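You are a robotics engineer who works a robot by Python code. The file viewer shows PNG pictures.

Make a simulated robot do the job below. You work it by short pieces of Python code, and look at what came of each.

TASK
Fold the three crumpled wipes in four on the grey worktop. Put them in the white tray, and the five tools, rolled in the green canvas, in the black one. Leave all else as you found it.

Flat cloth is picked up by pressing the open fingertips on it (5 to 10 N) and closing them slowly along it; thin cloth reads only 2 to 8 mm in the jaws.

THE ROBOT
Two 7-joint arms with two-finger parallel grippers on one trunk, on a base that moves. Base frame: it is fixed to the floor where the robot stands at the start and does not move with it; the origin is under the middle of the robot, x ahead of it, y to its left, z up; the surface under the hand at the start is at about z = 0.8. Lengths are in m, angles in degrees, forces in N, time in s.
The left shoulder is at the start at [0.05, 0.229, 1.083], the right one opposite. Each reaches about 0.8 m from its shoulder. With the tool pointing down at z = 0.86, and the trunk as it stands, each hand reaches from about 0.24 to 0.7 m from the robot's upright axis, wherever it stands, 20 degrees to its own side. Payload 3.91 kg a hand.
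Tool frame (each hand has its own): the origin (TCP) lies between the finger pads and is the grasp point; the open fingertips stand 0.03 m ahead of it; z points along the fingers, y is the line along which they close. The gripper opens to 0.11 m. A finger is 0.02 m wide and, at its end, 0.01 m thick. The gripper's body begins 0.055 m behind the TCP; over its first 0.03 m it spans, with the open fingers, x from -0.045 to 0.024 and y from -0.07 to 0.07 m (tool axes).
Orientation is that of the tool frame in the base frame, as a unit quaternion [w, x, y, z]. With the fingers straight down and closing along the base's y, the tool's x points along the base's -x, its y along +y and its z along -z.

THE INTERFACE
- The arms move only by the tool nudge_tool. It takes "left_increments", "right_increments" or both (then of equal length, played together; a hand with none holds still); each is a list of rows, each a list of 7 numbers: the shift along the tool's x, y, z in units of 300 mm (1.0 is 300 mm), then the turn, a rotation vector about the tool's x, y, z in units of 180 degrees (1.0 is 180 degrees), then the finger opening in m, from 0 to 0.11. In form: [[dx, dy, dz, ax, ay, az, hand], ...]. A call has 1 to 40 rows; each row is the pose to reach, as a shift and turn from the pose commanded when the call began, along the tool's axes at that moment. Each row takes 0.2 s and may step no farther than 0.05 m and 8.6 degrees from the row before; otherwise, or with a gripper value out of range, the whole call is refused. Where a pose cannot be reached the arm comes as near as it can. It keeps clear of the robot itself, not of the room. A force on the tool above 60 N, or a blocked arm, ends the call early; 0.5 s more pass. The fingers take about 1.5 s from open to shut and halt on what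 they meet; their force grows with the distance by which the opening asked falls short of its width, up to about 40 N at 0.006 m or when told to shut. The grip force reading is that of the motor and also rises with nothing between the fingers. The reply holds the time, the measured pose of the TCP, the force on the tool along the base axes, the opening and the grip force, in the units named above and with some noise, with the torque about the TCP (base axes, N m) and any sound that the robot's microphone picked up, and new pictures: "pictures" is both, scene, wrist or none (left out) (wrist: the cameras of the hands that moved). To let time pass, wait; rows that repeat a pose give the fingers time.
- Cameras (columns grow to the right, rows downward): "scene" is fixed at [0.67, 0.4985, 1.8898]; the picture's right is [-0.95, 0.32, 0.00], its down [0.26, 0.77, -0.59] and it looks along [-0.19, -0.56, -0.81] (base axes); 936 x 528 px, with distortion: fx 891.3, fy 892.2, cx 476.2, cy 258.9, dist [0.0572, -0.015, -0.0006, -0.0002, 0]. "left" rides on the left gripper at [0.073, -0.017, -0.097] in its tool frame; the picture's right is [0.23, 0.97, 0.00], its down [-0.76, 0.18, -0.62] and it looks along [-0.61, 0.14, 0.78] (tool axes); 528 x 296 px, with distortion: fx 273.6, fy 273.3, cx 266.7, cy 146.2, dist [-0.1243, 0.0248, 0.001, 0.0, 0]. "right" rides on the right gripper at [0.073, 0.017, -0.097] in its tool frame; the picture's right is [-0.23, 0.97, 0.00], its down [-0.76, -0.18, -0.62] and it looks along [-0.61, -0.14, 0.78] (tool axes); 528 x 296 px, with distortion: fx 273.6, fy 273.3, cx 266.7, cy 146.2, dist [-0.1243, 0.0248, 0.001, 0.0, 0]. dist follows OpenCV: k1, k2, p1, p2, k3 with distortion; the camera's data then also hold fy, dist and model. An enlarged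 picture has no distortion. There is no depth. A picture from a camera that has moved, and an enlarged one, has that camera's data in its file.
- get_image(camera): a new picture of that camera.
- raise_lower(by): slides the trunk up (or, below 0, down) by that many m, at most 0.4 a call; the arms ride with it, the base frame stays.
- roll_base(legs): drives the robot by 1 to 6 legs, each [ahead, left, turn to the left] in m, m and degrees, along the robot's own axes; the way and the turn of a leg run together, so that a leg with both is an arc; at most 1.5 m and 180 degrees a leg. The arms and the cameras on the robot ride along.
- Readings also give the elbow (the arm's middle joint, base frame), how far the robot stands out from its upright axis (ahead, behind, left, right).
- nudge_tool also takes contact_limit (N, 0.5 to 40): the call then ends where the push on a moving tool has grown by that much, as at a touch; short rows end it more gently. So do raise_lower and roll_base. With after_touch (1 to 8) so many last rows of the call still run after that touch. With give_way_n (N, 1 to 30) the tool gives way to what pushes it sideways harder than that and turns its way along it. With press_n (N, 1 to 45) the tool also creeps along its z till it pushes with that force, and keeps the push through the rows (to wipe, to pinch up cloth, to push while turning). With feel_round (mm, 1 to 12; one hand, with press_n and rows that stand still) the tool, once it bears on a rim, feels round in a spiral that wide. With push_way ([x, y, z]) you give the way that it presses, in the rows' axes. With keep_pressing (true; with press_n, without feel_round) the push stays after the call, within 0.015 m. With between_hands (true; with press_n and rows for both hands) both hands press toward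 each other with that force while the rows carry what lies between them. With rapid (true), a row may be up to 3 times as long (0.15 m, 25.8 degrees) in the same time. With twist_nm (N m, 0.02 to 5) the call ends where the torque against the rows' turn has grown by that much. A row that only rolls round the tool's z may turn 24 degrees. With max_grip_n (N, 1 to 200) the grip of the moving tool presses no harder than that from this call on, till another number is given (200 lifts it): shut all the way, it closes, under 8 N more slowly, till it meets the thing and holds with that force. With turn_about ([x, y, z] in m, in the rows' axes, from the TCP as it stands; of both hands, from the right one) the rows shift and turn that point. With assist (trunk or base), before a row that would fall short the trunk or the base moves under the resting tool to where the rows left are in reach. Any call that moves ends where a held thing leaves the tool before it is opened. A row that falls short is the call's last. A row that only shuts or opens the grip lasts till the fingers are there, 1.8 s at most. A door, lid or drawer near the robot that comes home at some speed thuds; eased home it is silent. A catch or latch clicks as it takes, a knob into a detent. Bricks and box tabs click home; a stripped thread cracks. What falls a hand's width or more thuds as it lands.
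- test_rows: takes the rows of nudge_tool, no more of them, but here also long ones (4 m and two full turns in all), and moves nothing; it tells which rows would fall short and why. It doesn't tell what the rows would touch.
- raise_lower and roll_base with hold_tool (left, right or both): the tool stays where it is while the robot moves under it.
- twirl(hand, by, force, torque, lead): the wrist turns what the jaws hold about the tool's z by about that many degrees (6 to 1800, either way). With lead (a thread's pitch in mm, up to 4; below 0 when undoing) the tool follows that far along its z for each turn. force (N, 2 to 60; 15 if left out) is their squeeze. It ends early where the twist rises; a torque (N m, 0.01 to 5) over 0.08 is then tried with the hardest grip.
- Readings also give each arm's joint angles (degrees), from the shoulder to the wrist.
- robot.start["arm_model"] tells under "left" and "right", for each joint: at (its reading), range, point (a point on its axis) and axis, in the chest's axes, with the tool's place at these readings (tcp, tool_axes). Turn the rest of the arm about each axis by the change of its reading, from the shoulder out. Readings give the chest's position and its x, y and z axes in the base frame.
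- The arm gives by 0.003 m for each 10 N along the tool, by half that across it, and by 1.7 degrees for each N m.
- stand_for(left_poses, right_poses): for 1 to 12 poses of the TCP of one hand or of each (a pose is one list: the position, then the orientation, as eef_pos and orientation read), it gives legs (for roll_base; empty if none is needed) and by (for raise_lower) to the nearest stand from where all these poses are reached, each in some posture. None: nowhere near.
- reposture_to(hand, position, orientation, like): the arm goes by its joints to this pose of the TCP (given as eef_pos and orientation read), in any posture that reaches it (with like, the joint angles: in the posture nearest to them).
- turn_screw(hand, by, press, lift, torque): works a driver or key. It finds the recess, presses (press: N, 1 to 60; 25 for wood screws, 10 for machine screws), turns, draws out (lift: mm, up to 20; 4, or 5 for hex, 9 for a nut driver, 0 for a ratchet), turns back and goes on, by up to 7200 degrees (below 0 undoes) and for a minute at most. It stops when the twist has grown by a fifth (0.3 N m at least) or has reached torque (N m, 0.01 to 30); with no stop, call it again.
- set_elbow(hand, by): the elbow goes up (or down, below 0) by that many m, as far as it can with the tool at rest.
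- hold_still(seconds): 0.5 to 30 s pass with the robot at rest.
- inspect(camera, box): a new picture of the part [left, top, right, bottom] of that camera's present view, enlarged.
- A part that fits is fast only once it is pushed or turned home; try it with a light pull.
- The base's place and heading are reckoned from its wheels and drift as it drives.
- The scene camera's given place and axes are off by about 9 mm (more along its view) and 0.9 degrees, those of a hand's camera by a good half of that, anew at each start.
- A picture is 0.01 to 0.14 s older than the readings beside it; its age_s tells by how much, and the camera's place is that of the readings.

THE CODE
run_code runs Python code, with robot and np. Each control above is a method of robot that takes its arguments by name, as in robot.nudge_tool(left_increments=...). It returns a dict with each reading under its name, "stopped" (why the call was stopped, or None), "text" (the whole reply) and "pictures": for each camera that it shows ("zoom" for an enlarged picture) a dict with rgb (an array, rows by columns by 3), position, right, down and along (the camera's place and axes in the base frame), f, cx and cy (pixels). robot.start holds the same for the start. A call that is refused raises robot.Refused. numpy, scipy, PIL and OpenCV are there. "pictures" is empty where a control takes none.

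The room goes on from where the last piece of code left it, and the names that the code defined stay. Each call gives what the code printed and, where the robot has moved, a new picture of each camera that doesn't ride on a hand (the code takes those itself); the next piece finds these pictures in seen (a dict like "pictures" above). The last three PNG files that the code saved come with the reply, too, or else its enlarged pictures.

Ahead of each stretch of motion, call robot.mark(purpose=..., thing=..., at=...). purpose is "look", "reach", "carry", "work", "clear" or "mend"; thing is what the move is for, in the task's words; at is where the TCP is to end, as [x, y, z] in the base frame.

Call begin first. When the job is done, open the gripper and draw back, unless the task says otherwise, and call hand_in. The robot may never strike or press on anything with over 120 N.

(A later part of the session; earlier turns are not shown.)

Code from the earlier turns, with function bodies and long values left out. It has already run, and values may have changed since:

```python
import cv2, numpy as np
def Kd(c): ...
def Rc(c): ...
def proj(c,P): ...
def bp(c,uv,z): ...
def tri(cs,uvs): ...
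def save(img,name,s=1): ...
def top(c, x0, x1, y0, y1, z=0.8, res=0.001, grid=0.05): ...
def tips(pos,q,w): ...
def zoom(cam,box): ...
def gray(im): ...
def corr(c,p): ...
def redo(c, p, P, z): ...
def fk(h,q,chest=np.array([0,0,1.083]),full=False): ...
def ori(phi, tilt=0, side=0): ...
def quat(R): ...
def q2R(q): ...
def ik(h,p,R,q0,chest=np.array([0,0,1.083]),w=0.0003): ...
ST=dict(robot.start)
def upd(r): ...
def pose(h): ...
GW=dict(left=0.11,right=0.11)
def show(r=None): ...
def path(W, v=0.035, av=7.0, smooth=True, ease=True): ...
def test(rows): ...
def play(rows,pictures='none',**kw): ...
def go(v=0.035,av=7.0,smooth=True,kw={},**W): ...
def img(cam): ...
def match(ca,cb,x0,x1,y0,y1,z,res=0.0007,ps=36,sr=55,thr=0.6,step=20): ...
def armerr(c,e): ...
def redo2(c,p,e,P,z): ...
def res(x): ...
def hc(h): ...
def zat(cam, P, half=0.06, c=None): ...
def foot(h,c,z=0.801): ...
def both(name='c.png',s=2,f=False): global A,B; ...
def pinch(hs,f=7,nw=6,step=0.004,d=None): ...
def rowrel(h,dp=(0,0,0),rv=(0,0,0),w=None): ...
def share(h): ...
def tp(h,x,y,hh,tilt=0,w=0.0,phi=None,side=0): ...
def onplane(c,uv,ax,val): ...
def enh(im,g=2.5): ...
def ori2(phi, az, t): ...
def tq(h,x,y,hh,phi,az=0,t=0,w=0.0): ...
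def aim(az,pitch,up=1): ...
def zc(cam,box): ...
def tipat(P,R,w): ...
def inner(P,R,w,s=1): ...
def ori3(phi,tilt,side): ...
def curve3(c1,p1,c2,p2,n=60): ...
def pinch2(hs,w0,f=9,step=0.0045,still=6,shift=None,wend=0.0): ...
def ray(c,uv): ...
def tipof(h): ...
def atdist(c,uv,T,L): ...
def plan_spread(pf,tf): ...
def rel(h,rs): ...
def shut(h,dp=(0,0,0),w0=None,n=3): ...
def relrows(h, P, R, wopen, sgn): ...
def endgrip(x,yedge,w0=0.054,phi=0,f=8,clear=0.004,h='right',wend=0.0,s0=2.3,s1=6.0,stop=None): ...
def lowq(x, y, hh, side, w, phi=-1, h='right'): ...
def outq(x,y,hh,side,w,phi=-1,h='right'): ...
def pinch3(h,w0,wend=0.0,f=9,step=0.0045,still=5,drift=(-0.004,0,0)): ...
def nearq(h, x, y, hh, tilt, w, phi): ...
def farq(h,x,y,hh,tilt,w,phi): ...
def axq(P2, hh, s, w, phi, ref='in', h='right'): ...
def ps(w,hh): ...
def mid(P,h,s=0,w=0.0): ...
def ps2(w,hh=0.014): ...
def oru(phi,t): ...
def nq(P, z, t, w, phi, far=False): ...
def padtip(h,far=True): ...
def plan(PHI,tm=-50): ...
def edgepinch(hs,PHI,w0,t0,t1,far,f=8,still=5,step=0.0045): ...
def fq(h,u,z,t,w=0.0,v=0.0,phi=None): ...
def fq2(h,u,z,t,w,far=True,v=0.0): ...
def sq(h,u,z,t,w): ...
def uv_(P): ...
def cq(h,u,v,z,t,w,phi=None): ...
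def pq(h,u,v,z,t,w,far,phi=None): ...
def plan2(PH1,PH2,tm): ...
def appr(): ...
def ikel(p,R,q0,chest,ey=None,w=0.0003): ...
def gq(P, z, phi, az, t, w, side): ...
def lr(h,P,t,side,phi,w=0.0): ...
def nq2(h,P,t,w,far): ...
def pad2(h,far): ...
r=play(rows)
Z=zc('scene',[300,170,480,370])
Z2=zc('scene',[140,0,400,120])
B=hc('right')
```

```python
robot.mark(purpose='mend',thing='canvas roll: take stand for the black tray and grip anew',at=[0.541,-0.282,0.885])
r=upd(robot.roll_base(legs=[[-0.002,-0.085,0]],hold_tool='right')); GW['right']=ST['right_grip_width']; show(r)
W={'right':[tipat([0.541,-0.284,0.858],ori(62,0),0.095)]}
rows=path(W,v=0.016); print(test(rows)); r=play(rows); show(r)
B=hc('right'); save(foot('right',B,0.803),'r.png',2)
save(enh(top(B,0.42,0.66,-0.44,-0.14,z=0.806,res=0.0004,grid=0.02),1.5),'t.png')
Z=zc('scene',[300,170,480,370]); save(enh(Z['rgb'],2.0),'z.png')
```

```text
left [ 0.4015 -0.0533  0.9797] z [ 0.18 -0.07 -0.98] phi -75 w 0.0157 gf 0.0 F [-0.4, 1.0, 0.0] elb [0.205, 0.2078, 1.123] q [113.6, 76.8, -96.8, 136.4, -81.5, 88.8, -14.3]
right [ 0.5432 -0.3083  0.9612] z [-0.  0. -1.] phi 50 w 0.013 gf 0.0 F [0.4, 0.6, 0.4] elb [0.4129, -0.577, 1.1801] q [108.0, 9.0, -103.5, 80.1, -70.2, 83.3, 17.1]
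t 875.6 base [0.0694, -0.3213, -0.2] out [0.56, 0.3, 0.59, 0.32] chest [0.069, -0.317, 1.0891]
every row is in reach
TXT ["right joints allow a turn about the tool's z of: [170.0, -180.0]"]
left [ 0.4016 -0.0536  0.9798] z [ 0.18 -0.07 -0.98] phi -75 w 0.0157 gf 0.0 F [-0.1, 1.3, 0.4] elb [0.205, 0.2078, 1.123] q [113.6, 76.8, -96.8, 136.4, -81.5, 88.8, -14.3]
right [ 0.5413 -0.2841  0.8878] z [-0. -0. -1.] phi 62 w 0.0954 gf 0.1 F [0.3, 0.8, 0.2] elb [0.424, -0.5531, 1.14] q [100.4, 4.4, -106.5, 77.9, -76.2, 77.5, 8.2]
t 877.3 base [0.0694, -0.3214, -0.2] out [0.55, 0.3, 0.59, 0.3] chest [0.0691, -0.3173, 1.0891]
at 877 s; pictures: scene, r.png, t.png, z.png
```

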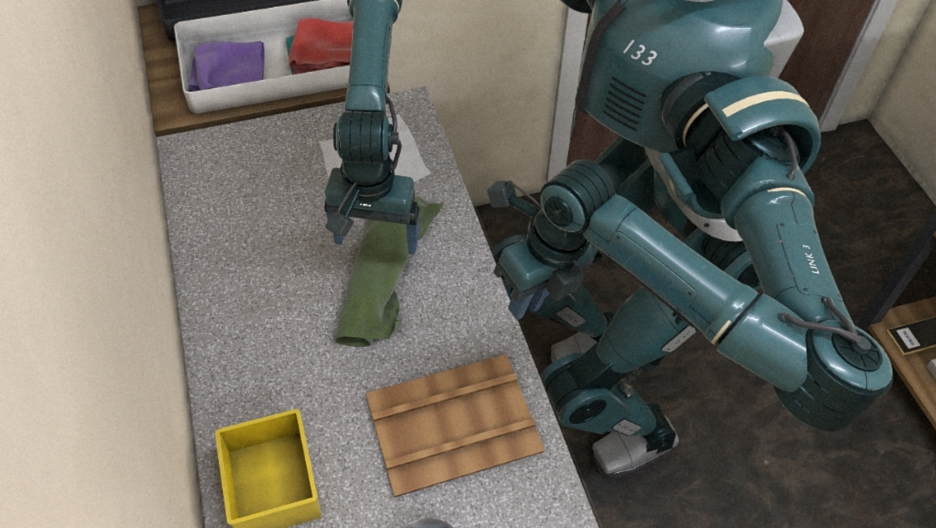

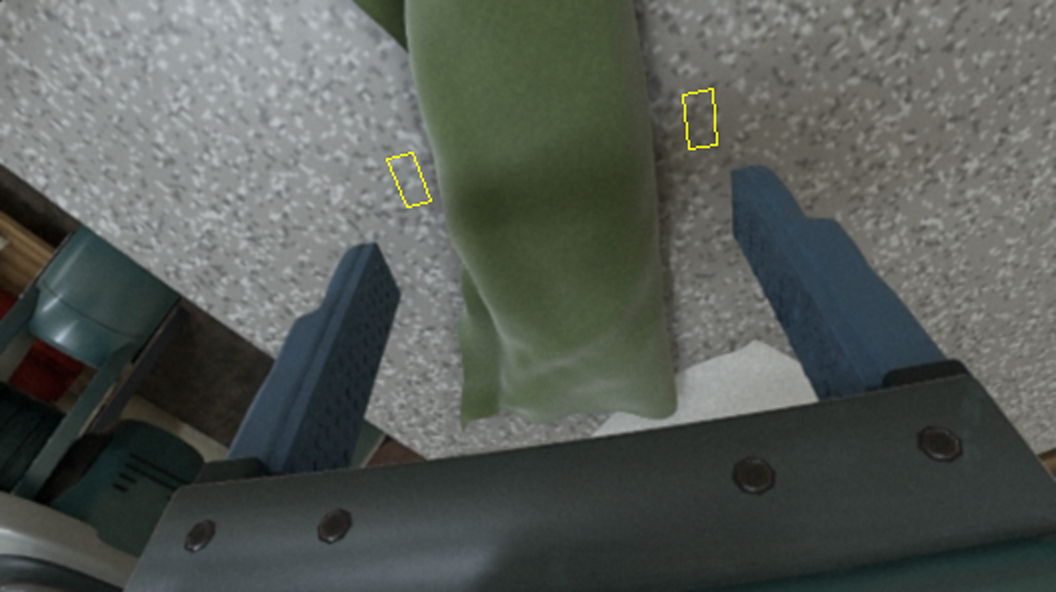

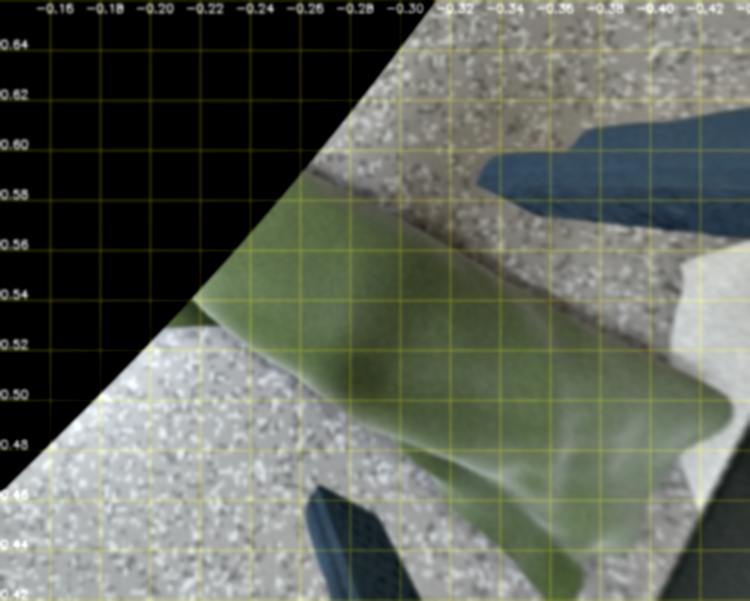

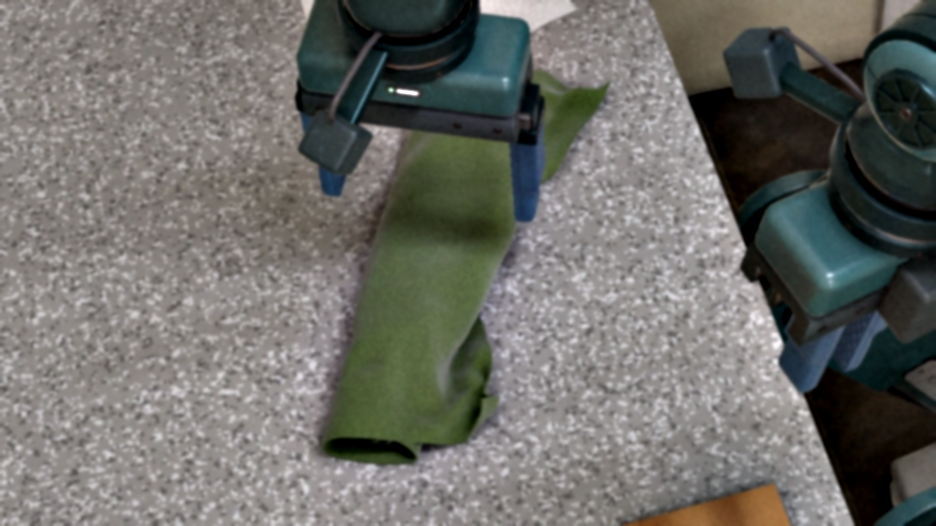

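```python
R0=ori(60.5,0)
W={'right':[tipat([0.539,-0.2835,0.825],R0,0.092),tipat([0.5385,-0.283,0.8048],R0,0.090)]}
rows=path(W,v=0.013); r=play(rows); print(ST['right_wrist_force'],tipof('right'))
if ST['right_wrist_force'][2]<1.2:
    r=upd(robot.nudge_tool(right_increments=[rowrel('right',dp=(0,0,-0.001))],pictures='none')); print(ST['right_wrist_force'],tipof('right'))
rows=[rowrel('right',w=w) for w in (0.08,0.07,0.06,0.05,0.042)]+[rowrel('right',w=0.0)]*3
r=upd(robot.nudge_tool(right_increments=rows,pictures='none',max_grip_n=22)); GW['right']=0.0
print(ST['t'],ST['right_grip_width'],ST['right_grasp_force'],ST['right_wrist_force'],tipof('right'))
for i in range(2):
    r=upd(robot.hold_still(seconds=0.8)); print(ST['t'],ST['right_grip_width'],ST['right_grasp_force'],ST['right_wrist_force'],ST['right_ft_torque'],tipof('right'))
B=hc('right'); save(B['rgb'],'r.png',2)
Z=zc('scene',[300,170,480,370]); save(enh(Z['rgb'],1.5),'z.png')
```

```text
[0.2, 0.6, 0.2] [ 0.5385 -0.2831  0.8042]
[0.6, 0.6, 0.4] [ 0.5385 -0.2831  0.8043]
883.8 0.0319 19.8 [0.3, 0.5, 0.4] [ 0.5383 -0.2834  0.8039]
884.9 0.0319 18.9 [0.5, 0.5, 0.3] [-0.13, 0.03, 0.01] [ 0.5383 -0.2833  0.8039]
885.8 0.0319 19.2 [0.2, 0.4, 0.3] [-0.11, 0.0, 0.01] [ 0.5384 -0.2834  0.804 ]
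at 886 s; pictures: scene, r.png, z.png
```

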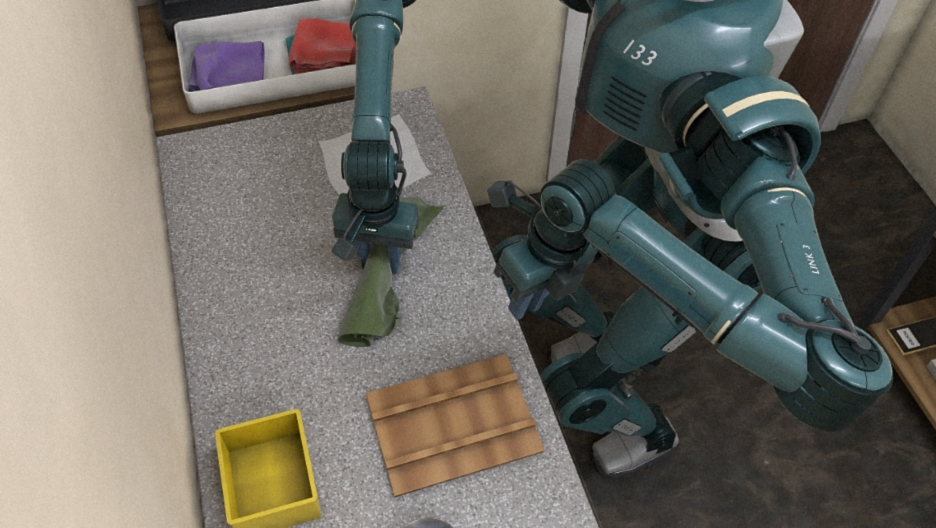

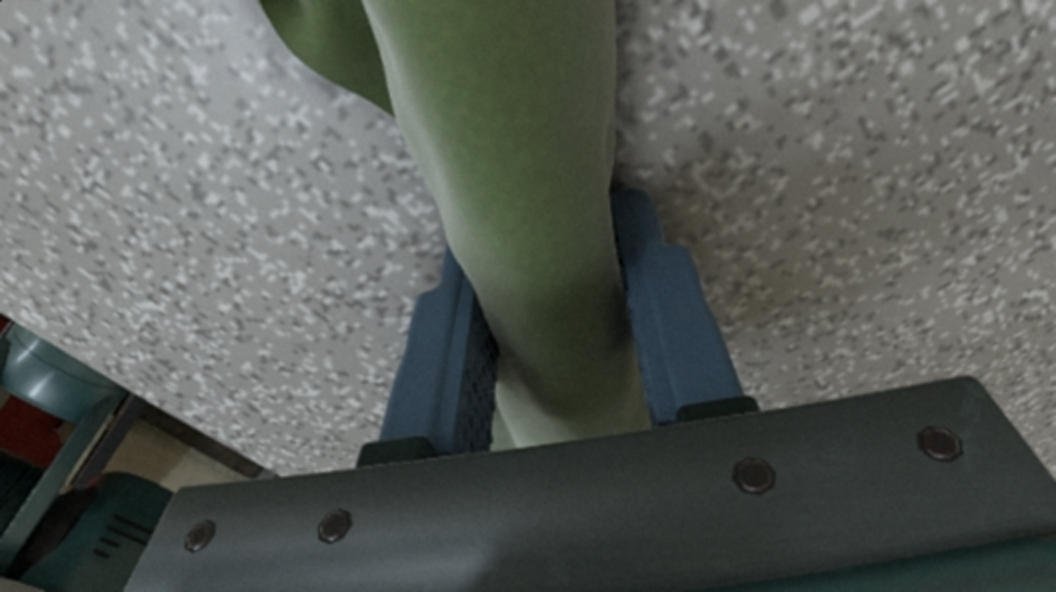

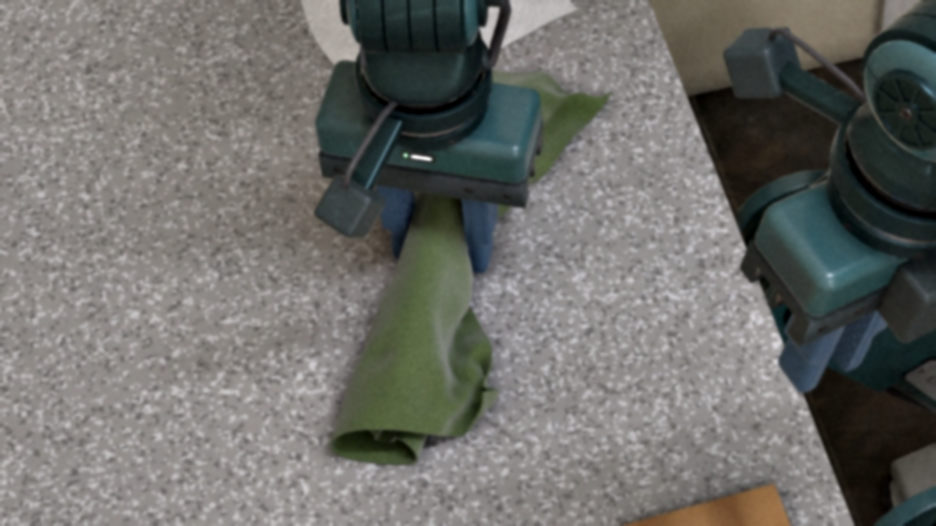

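```python
robot.mark(purpose='carry',thing='canvas roll with the five tools to the black tray',at=[0.597,-0.912,0.845])
W={'right':[tipat([0.5385,-0.283,0.84],R0,0.0)]}
rows=path(W,v=0.009); r=play(rows); print(r['stopped'],ST['t'],ST['right_grip_width'],ST['right_grasp_force'],ST['right_wrist_force'],ST['right_ft_torque'])
r=upd(robot.hold_still(seconds=1.0)); print(ST['t'],ST['right_grip_width'],ST['right_grasp_force'],ST['right_wrist_force'],ST['right_ft_torque'])
B=hc('right'); save(B['rgb'],'r.png',2)
Z=zc('scene',[300,170,480,370]); save(enh(Z['rgb'],1.5),'z.png')
```

```text
None 887.7 0.0316 19.7 [0.5, 0.5, -0.9] [-0.09, 0.07, 0.0]
888.8 0.0316 19.3 [0.4, 0.6, -0.8] [-0.1, 0.05, 0.0]
at 889 s; pictures: scene, r.png, z.png
```

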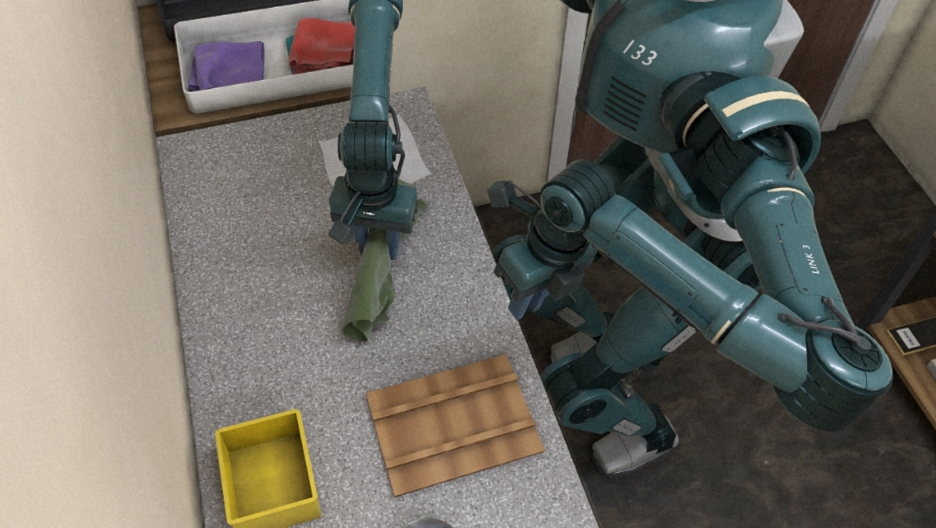

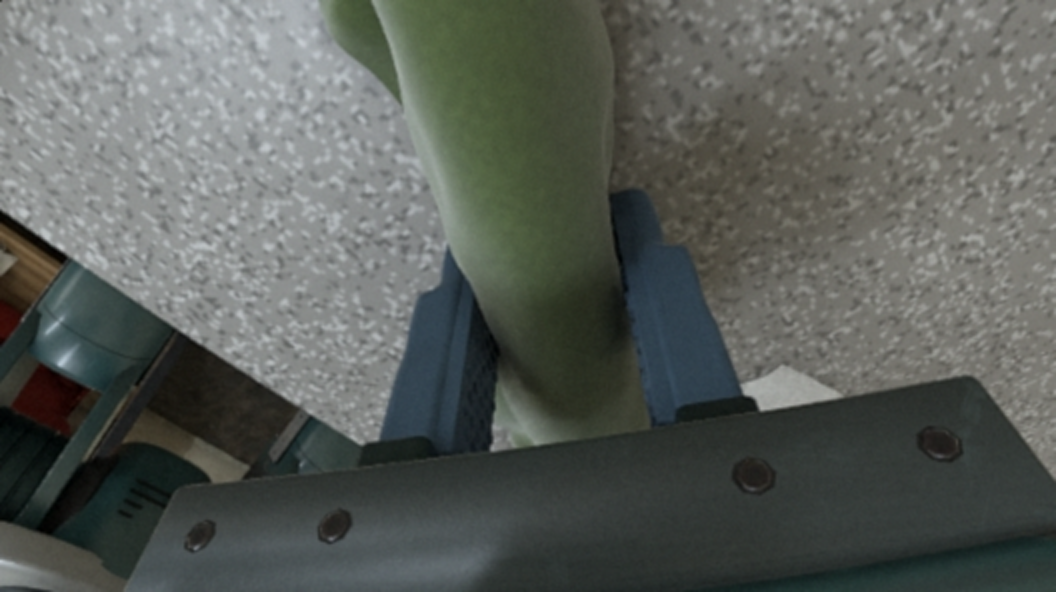

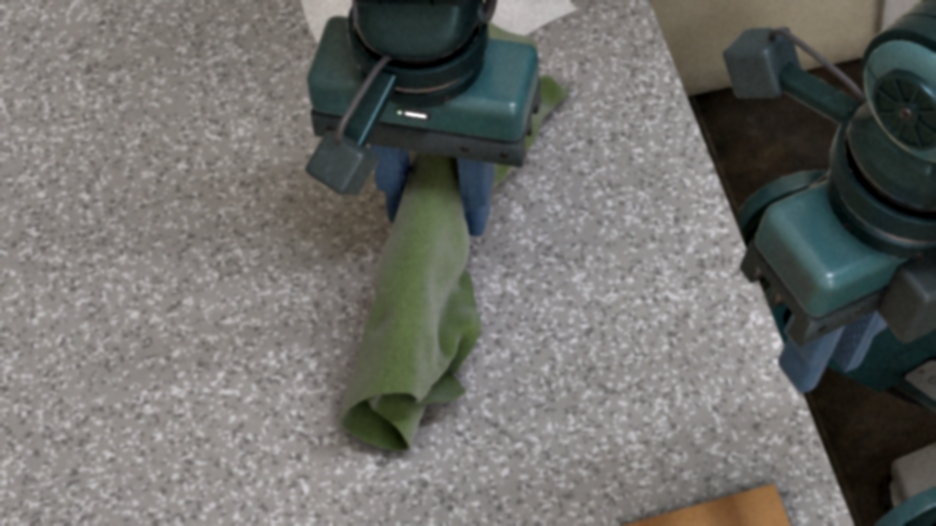

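```python
W={'right':[tipat([0.545,-0.295,0.885],ori(52,0),0.0),tipat([0.575,-0.37,0.918],ori(22,0),0.0),tipat([0.597,-0.48,0.93],ori(-2,0,-1),0.0)]}
rows=path(W,v=0.016,av=4.5); print(test(rows)); r=play(rows); print(r['stopped'],ST['t'],ST['right_grip_width'],ST['right_grasp_force'],ST['right_wrist_force'])
if not r['stopped'] and ST['right_grip_width']>0.0305 and ST['right_grasp_force']>15:
    W={'right':[tipat([0.597,-0.66,0.938],ori(-2,0,-7),0.0),tipat([0.597,-0.895,0.935],ori(-2,0,-16),0.0)]}
    rows=path(W,v=0.024,av=4.5); tx=test(rows); print(tx)
    if 'every' in tx: r=play(rows)
show(r)
B=hc('right'); save(B['rgb'],'r.png',2)
save(top(B,0.36,0.80,-1.08,-0.70,z=0.85,res=0.0005,grid=0.02),'t.png')
Z2=zc('scene',[140,0,400,120]); save(Z2['rgb'],'z2.png')
```

```text
every row is in reach
None 892.9 0.0316 19.3 [0.6, 0.7, -0.4]
every row is in reach
TXT ["right joints allow a turn about the tool's z of: [170.0, -170.0]"]
left [ 0.4016 -0.0536  0.9798] z [ 0.18 -0.07 -0.98] phi -75 w 0.0157 gf 0.1 F [-0.5, 1.1, 0.3] elb [0.205, 0.2078, 1.123] q [113.6, 76.9, -96.8, 136.4, -81.6, 88.8, -14.3]
right [ 0.5958 -0.8864  0.9648] z [ 0.   -0.28 -0.96] phi -2 w 0.0316 gf 19.4 F [0.3, 0.5, -0.6] elb [0.2979, -0.7909, 1.1549] q [113.0, 54.7, -122.1, 54.6, -87.9, 86.1, -1.5]
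t 897.7 base [0.0694, -0.3214, -0.2] out [0.63, 0.3, 0.59, 0.61] chest [0.0691, -0.3174, 1.0892]
at 898 s; pictures: scene, r.png, t.png, z2.png
```

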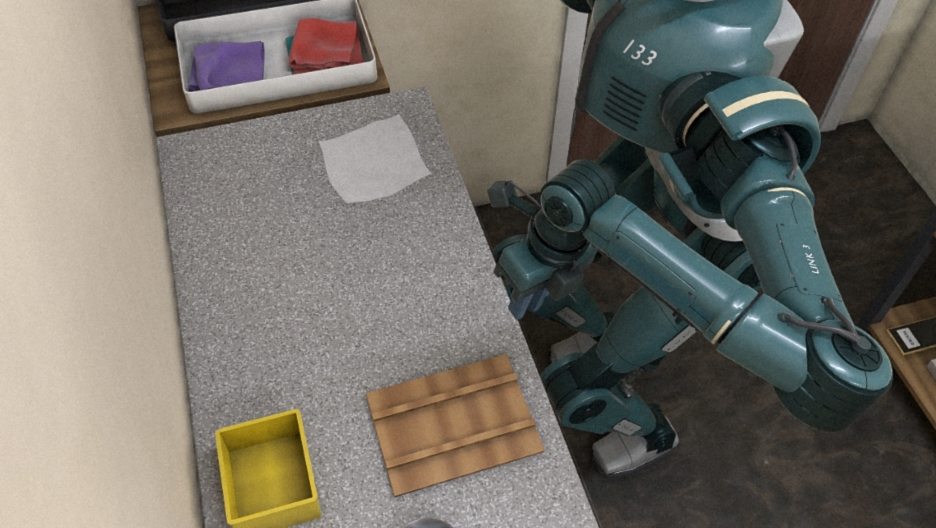

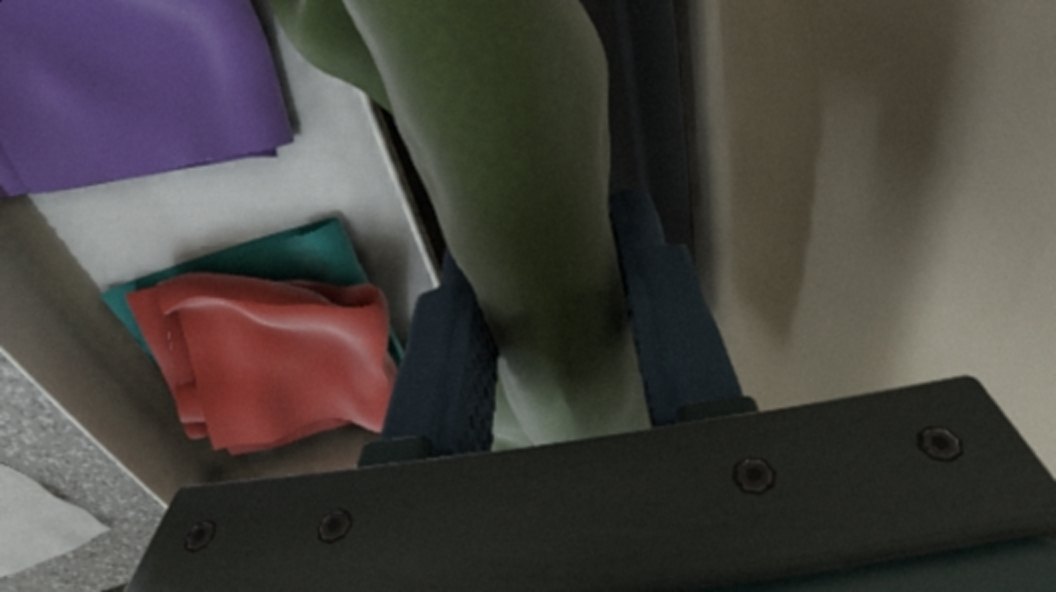

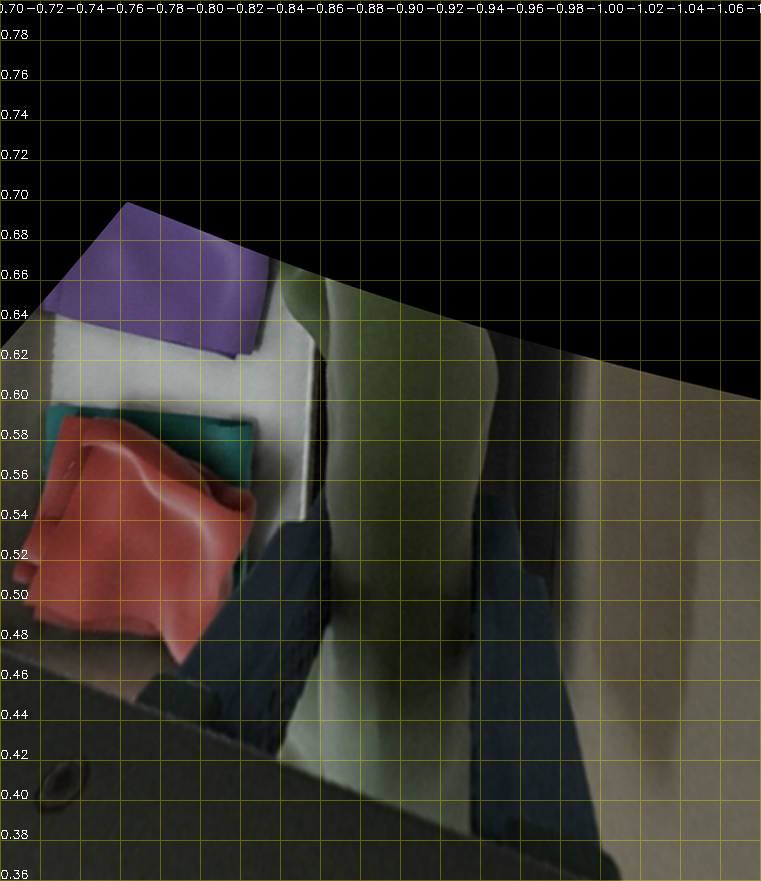

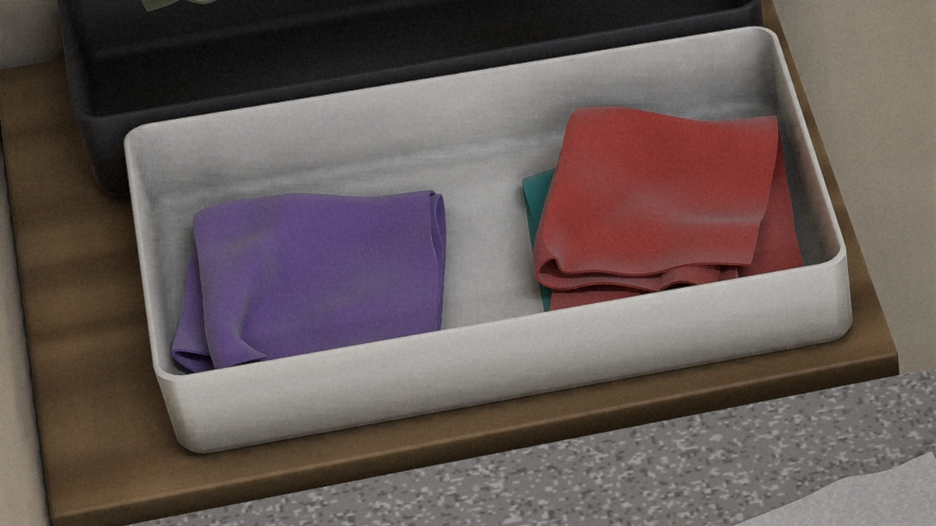

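```python
W={'right':[tipat([0.599,-0.929,0.917],ori(-3,0,-20),0.0),tipat([0.599,-0.936,0.872],ori(-3,0,-21),0.0),tipat([0.599,-0.929,0.838],ori(-3,0,-16),0.0),tipat([0.599,-0.919,0.822],ori(-3,0,-11),0.0)]}
rows=path(W,v=0.011,av=3); tx=test(rows); print(tx)
if 'every' in tx: r=play(rows)
show(r)
B=hc('right'); save(np.clip(B['rgb'].astype(float)*1.5,0,255).astype(np.uint8),'r.png',2)
Z2=zc('scene',[140,0,400,120]); save(Z2['rgb'],'z2.png')
```

```text
every row is in reach
TXT ["right joints allow a turn about the tool's z of: [180.0, -160.0]"]
left [ 0.4016 -0.0537  0.9798] z [ 0.18 -0.07 -0.98] phi -75 w 0.0157 gf 0.0 F [-0.7, 1.1, 0.4] elb [0.205, 0.2078, 1.123] q [113.6, 76.8, -96.8, 136.4, -81.6, 88.8, -14.3]
right [ 0.5988 -0.9136  0.8511] z [-0.   -0.19 -0.98] phi -3 w 0.0316 gf 19.4 F [0.3, 0.7, -0.7] elb [0.32, -0.7819, 1.097] q [94.8, 52.2, -117.6, 40.4, -80.7, 74.7, -9.5]
t 901.5 base [0.0694, -0.3214, -0.2] out [0.63, 0.3, 0.59, 0.64] chest [0.0691, -0.3174, 1.0892]
at 901 s; pictures: scene, r.png, z2.png
```

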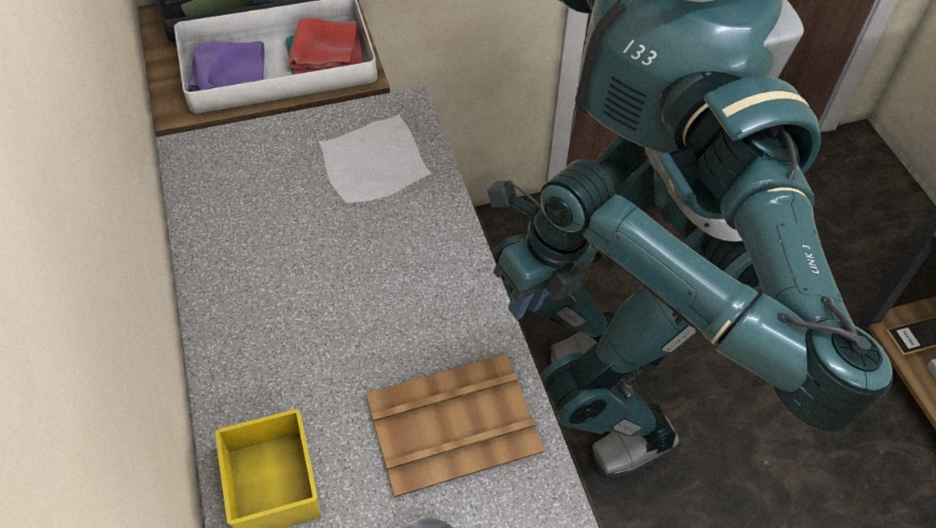

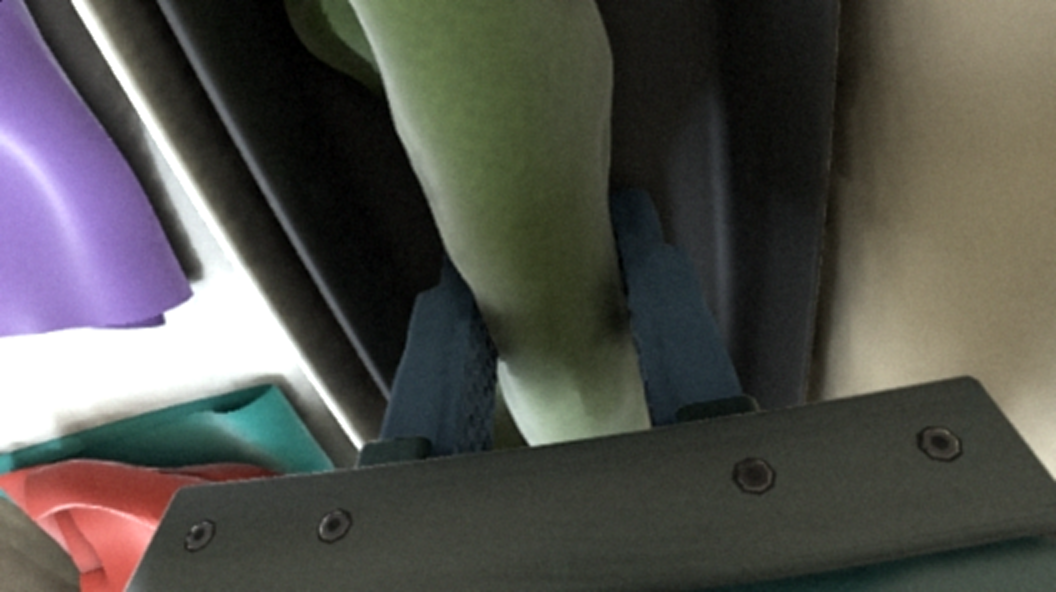

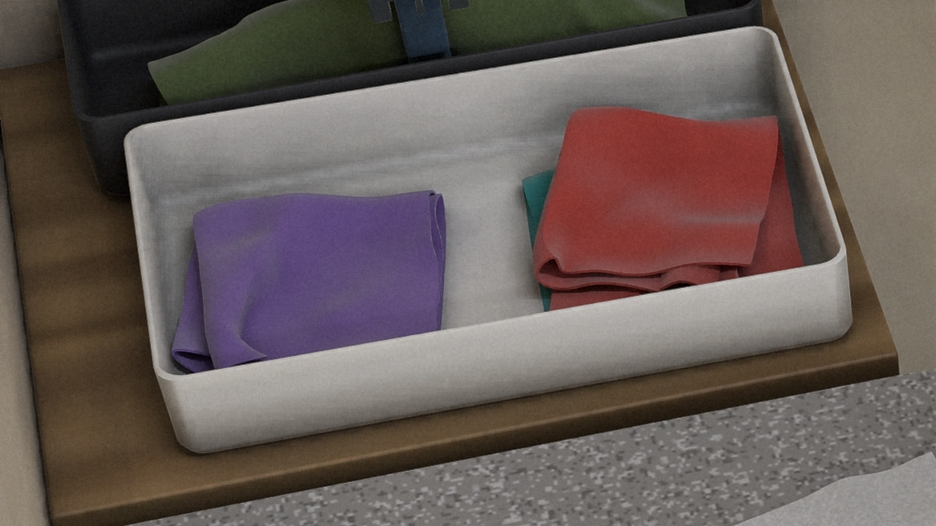

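```python
for uv in [(160,0),(280,205),(385,385),(838,20),(825,200),(808,390),(715,120)]:
    print(uv,bp(B,np.array(uv)/2,0.85)[0].round(3))
W={'right':[tipat([0.599,-0.916,0.815],ori(-3,0,-9),0.0),tipat([0.599,-0.915,0.804],ori(-3,0,-8),0.0)]}
rows=path(W,v=0.003,av=2,ease=False); r=play(rows,contact_limit=3); show(r); print(tipof('right'))
B=hc('right'); save(np.clip(B['rgb'].astype(float)*1.5,0,255).astype(np.uint8),'r.png',2)
Z2=zc('scene',[140,0,400,120]); save(Z2['rgb'],'z2.png')
```

```text
(160, 0) [ 0.681 -0.871  0.85 ]
(280, 205) [ 0.642 -0.871  0.85 ]
(385, 385) [ 0.592 -0.869  0.85 ]
(838, 20) [ 0.641 -0.984  0.85 ]
(825, 200) [ 0.601 -0.982  0.85 ]
(808, 390) [ 0.533 -0.98   0.85 ]
(715, 120) [ 0.629 -0.956  0.85 ]
STOPPED stopped in row 6 (right hand): the force on the tool changed by as much as was asked; the commanded pose now lies on the row's line, as far along as the tool got
TXT ["right joints allow a turn about the tool's z of: [180.0, -160.0]", "stopped in row 6 (right hand): the force on the tool changed by as much as was asked; the commanded pose now lies on the row's line, as far along as the tool got"]
left [ 0.4015 -0.0536  0.9797] z [ 0.18 -0.07 -0.98] phi -75 w 0.0157 gf 0.1 F [0.0, 0.9, -0.1] elb [0.205, 0.2078, 1.123] q [113.6, 76.8, -96.8, 136.4, -81.5, 88.8, -14.3]
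right [ 0.5992 -0.9101  0.8401] z [ 0.   -0.14 -0.99] phi -3 w 0.0316 gf 19.6 F [0.5, 0.5, 0.4] elb [0.3231, -0.7803, 1.0899] q [92.5, 51.7, -115.9, 38.0, -78.0, 74.3, -11.8]
t 903.2 base [0.0694, -0.3214, -0.2] out [0.63, 0.3, 0.59, 0.64] chest [0.069, -0.3173, 1.0892]
[ 0.5993 -0.9144  0.8104]
at 903 s; pictures: scene, r.png, z2.png
```

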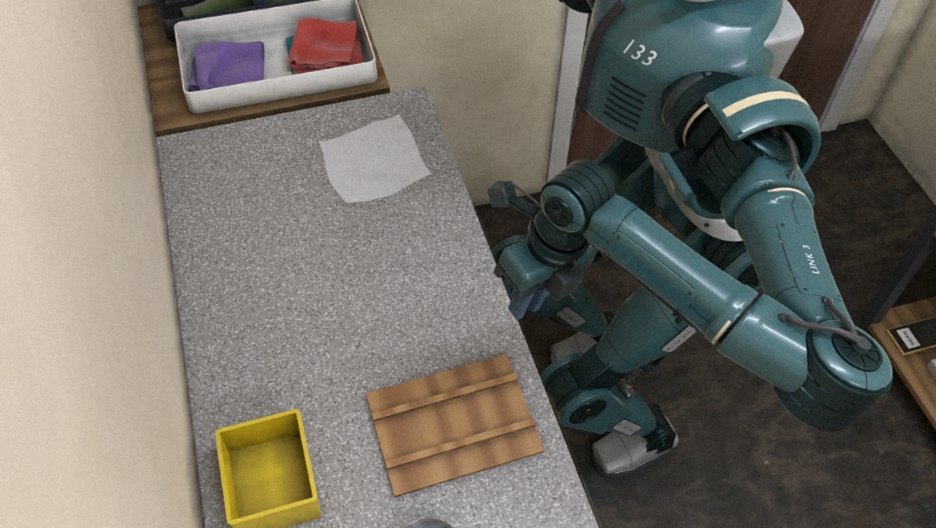

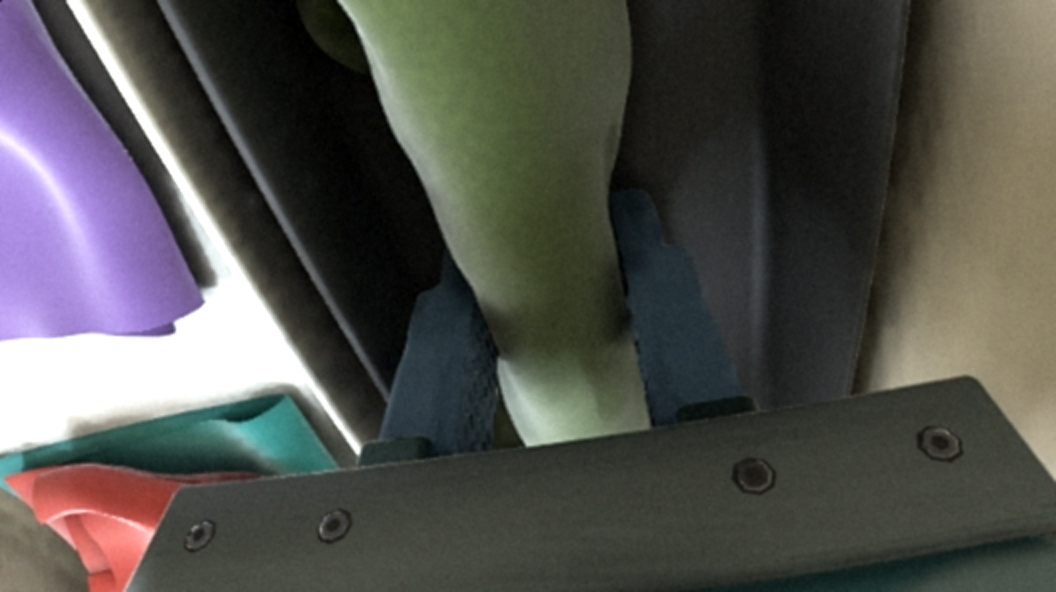

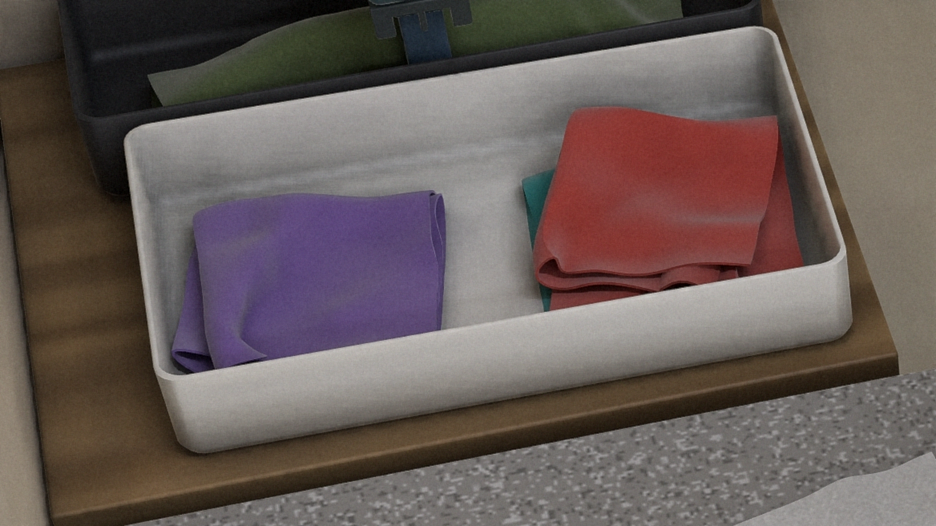

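```python
robot.mark(purpose='clear',thing='canvas roll in the black tray',at=[0.60,-0.895,0.93])
rows=[rowrel('right',dp=(0,-0.0025,0.0008),w=0.040),rowrel('right',dp=(0,-0.005,0.0018),w=0.049),rowrel('right',dp=(0,-0.005,0.0018),w=0.049)]
r=upd(robot.nudge_tool(right_increments=rows,pictures='none')); GW['right']=0.049; show(r)
if ST['right_grasp_force']<2:
    W={'right':[tipat([0.599,-0.918,0.835],ori(-3,0,-9),0.055),tipat([0.599,-0.915,0.862],ori(-3,0,-10),0.066),tipat([0.60,-0.907,0.915],ori(-3,0,-11),0.085)]}
    rows=path(W,v=0.012); tx=test(rows); print(tx); r=play(rows); show(r)
B=hc('right'); save(np.clip(B['rgb'].astype(float)*1.4,0,255).astype(np.uint8),'r.png',2)
Z2=zc('scene',[140,0,400,120]); save(Z2['rgb'],'z2.png')
```

```text
TXT ["right joints allow a turn about the tool's z of: [180.0, -160.0]"]
left [ 0.4016 -0.0536  0.9798] z [ 0.18 -0.07 -0.98] phi -75 w 0.0157 gf 0.0 F [0.0, 1.0, 0.0] elb [0.205, 0.2078, 1.123] q [113.6, 76.8, -96.8, 136.4, -81.6, 88.8, -14.3]
right [ 0.5993 -0.9156  0.842 ] z [ 0.   -0.14 -0.99] phi -3 w 0.0484 gf 0.2 F [0.5, 0.5, 0.0] elb [0.3251, -0.778, 1.089] q [92.2, 51.3, -115.5, 35.9, -77.5, 74.7, -13.4]
t 903.8 base [0.0694, -0.3214, -0.2] out [0.63, 0.3, 0.59, 0.65] chest [0.0691, -0.3173, 1.0892]
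every row is in reach
TXT ["right joints allow a turn about the tool's z of: [180.0, -160.0]"]
left [ 0.4015 -0.0536  0.9798] z [ 0.18 -0.07 -0.98] phi -75 w 0.0157 gf 0.1 F [-0.3, 1.0, 0.0] elb [0.205, 0.2078, 1.123] q [113.6, 76.8, -96.8, 136.4, -81.6, 88.8, -14.3]
right [ 0.6007 -0.9016  0.9441] z [-0.01 -0.19 -0.98] phi -3 w 0.085 gf 0.0 F [0.3, 0.6, 0.0] elb [0.3129, -0.784, 1.136] q [106.0, 52.8, -116.5, 43.4, -84.2, 86.0, -8.6]
t 906.3 base [0.0694, -0.3214, -0.2] out [0.64, 0.3, 0.59, 0.64] chest [0.069, -0.3173, 1.0892]
at 906 s; pictures: scene, r.png, z2.png
```

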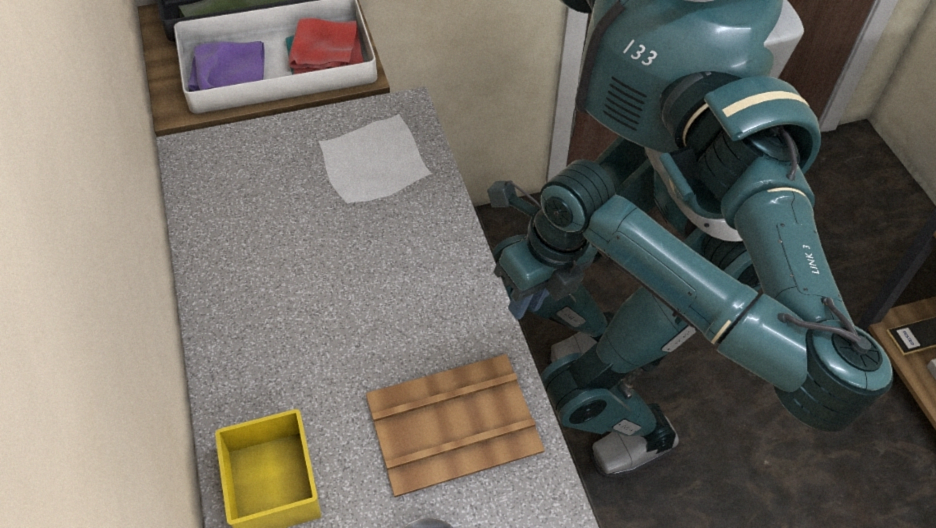

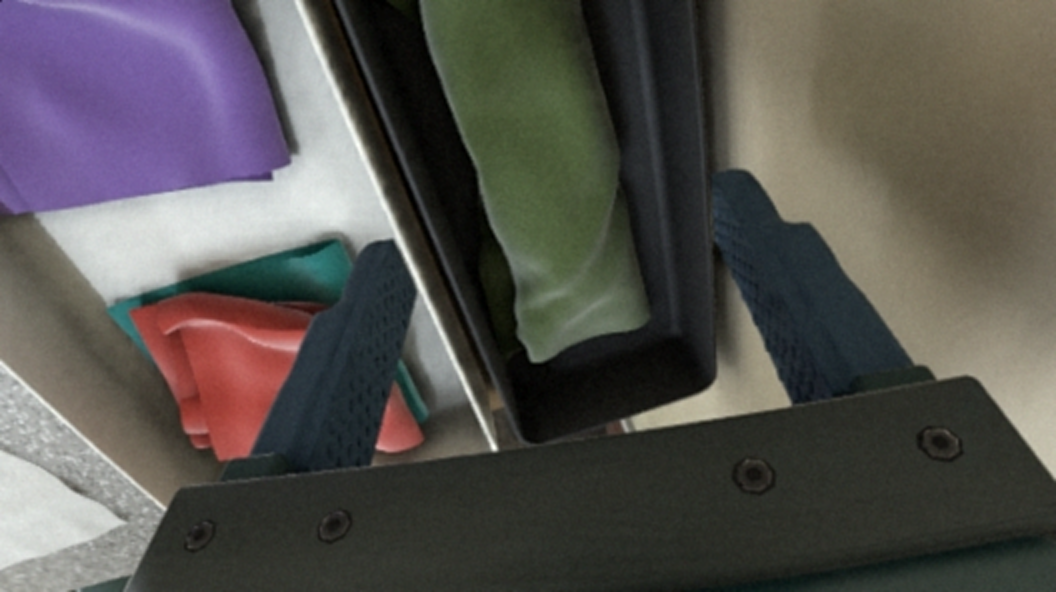

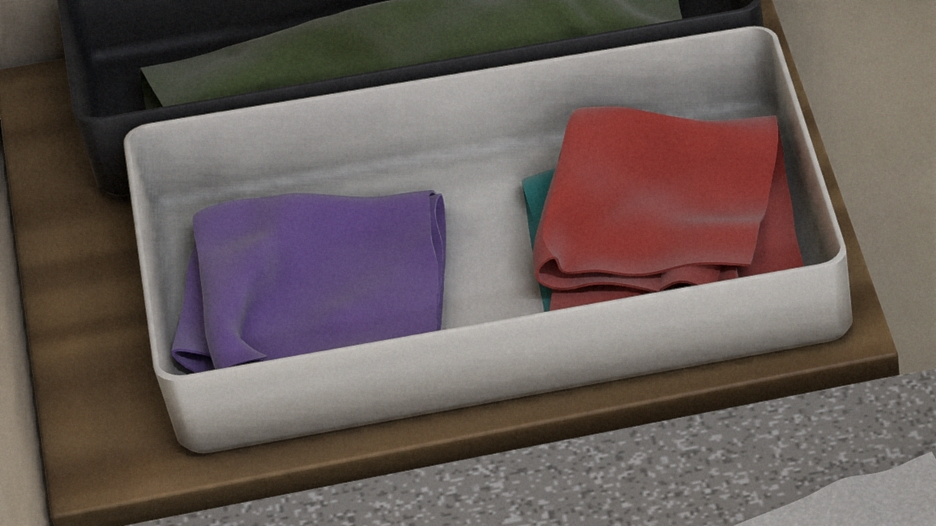

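```python
robot.mark(purpose='clear',thing='both hands clear of the trays',at=[0.57,-0.82,1.05])
pl,Rl=pose('left')
W={'right':[tipat([0.60,-0.88,0.975],ori(-3,14,-12),0.10),tipat([0.59,-0.83,1.03],ori(-3,34,-14),0.105)],
   'left':[(pl,Rl,0.05),(pl,Rl,0.09)]}
rows=path(W,v=0.025,av=6); tx=test(rows); print(tx)
if 'every' in tx: r=play(rows)
show(r)
B=hc('right'); save(np.clip(B['rgb'].astype(float)*1.3,0,255).astype(np.uint8),'r.png',2)
ZR=zc('right',[210,20,470,220]); save(np.clip(ZR['rgb'].astype(float)*1.7,0,255).astype(np.uint8),'r2.png',2)
ZR2=zc('right',[70,20,330,220]); save(ZR2['rgb'],'r3.png',2)
```

```text
every row is in reach
TXT ["left joints allow a turn about the tool's z of: [150.0, -180.0]", "right joints allow a turn about the tool's z of: [150.0, -180.0]"]
left [ 0.4016 -0.0537  0.9797] z [ 0.18 -0.07 -0.98] phi -75 w 0.0896 gf 0.0 F [-0.6, 0.9, 0.4] elb [0.205, 0.2078, 1.123] q [113.6, 76.8, -96.8, 136.4, -81.5, 88.8, -14.4]
right [ 0.5727 -0.8235  1.0543] z [ 0.56 -0.2  -0.8 ] phi 6 w 0.105 gf 0.1 F [0.9, 0.4, 0.1] elb [0.182, -0.848, 1.128] q [125.3, 79.3, -109.3, 96.1, -103.5, 74.6, 15.3]
t 908.3 base [0.0694, -0.3214, -0.2] out [0.53, 0.3, 0.59, 0.59] chest [0.0691, -0.3173, 1.0892]
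at 908 s; pictures: scene, r.png, r2.png, r3.png
```

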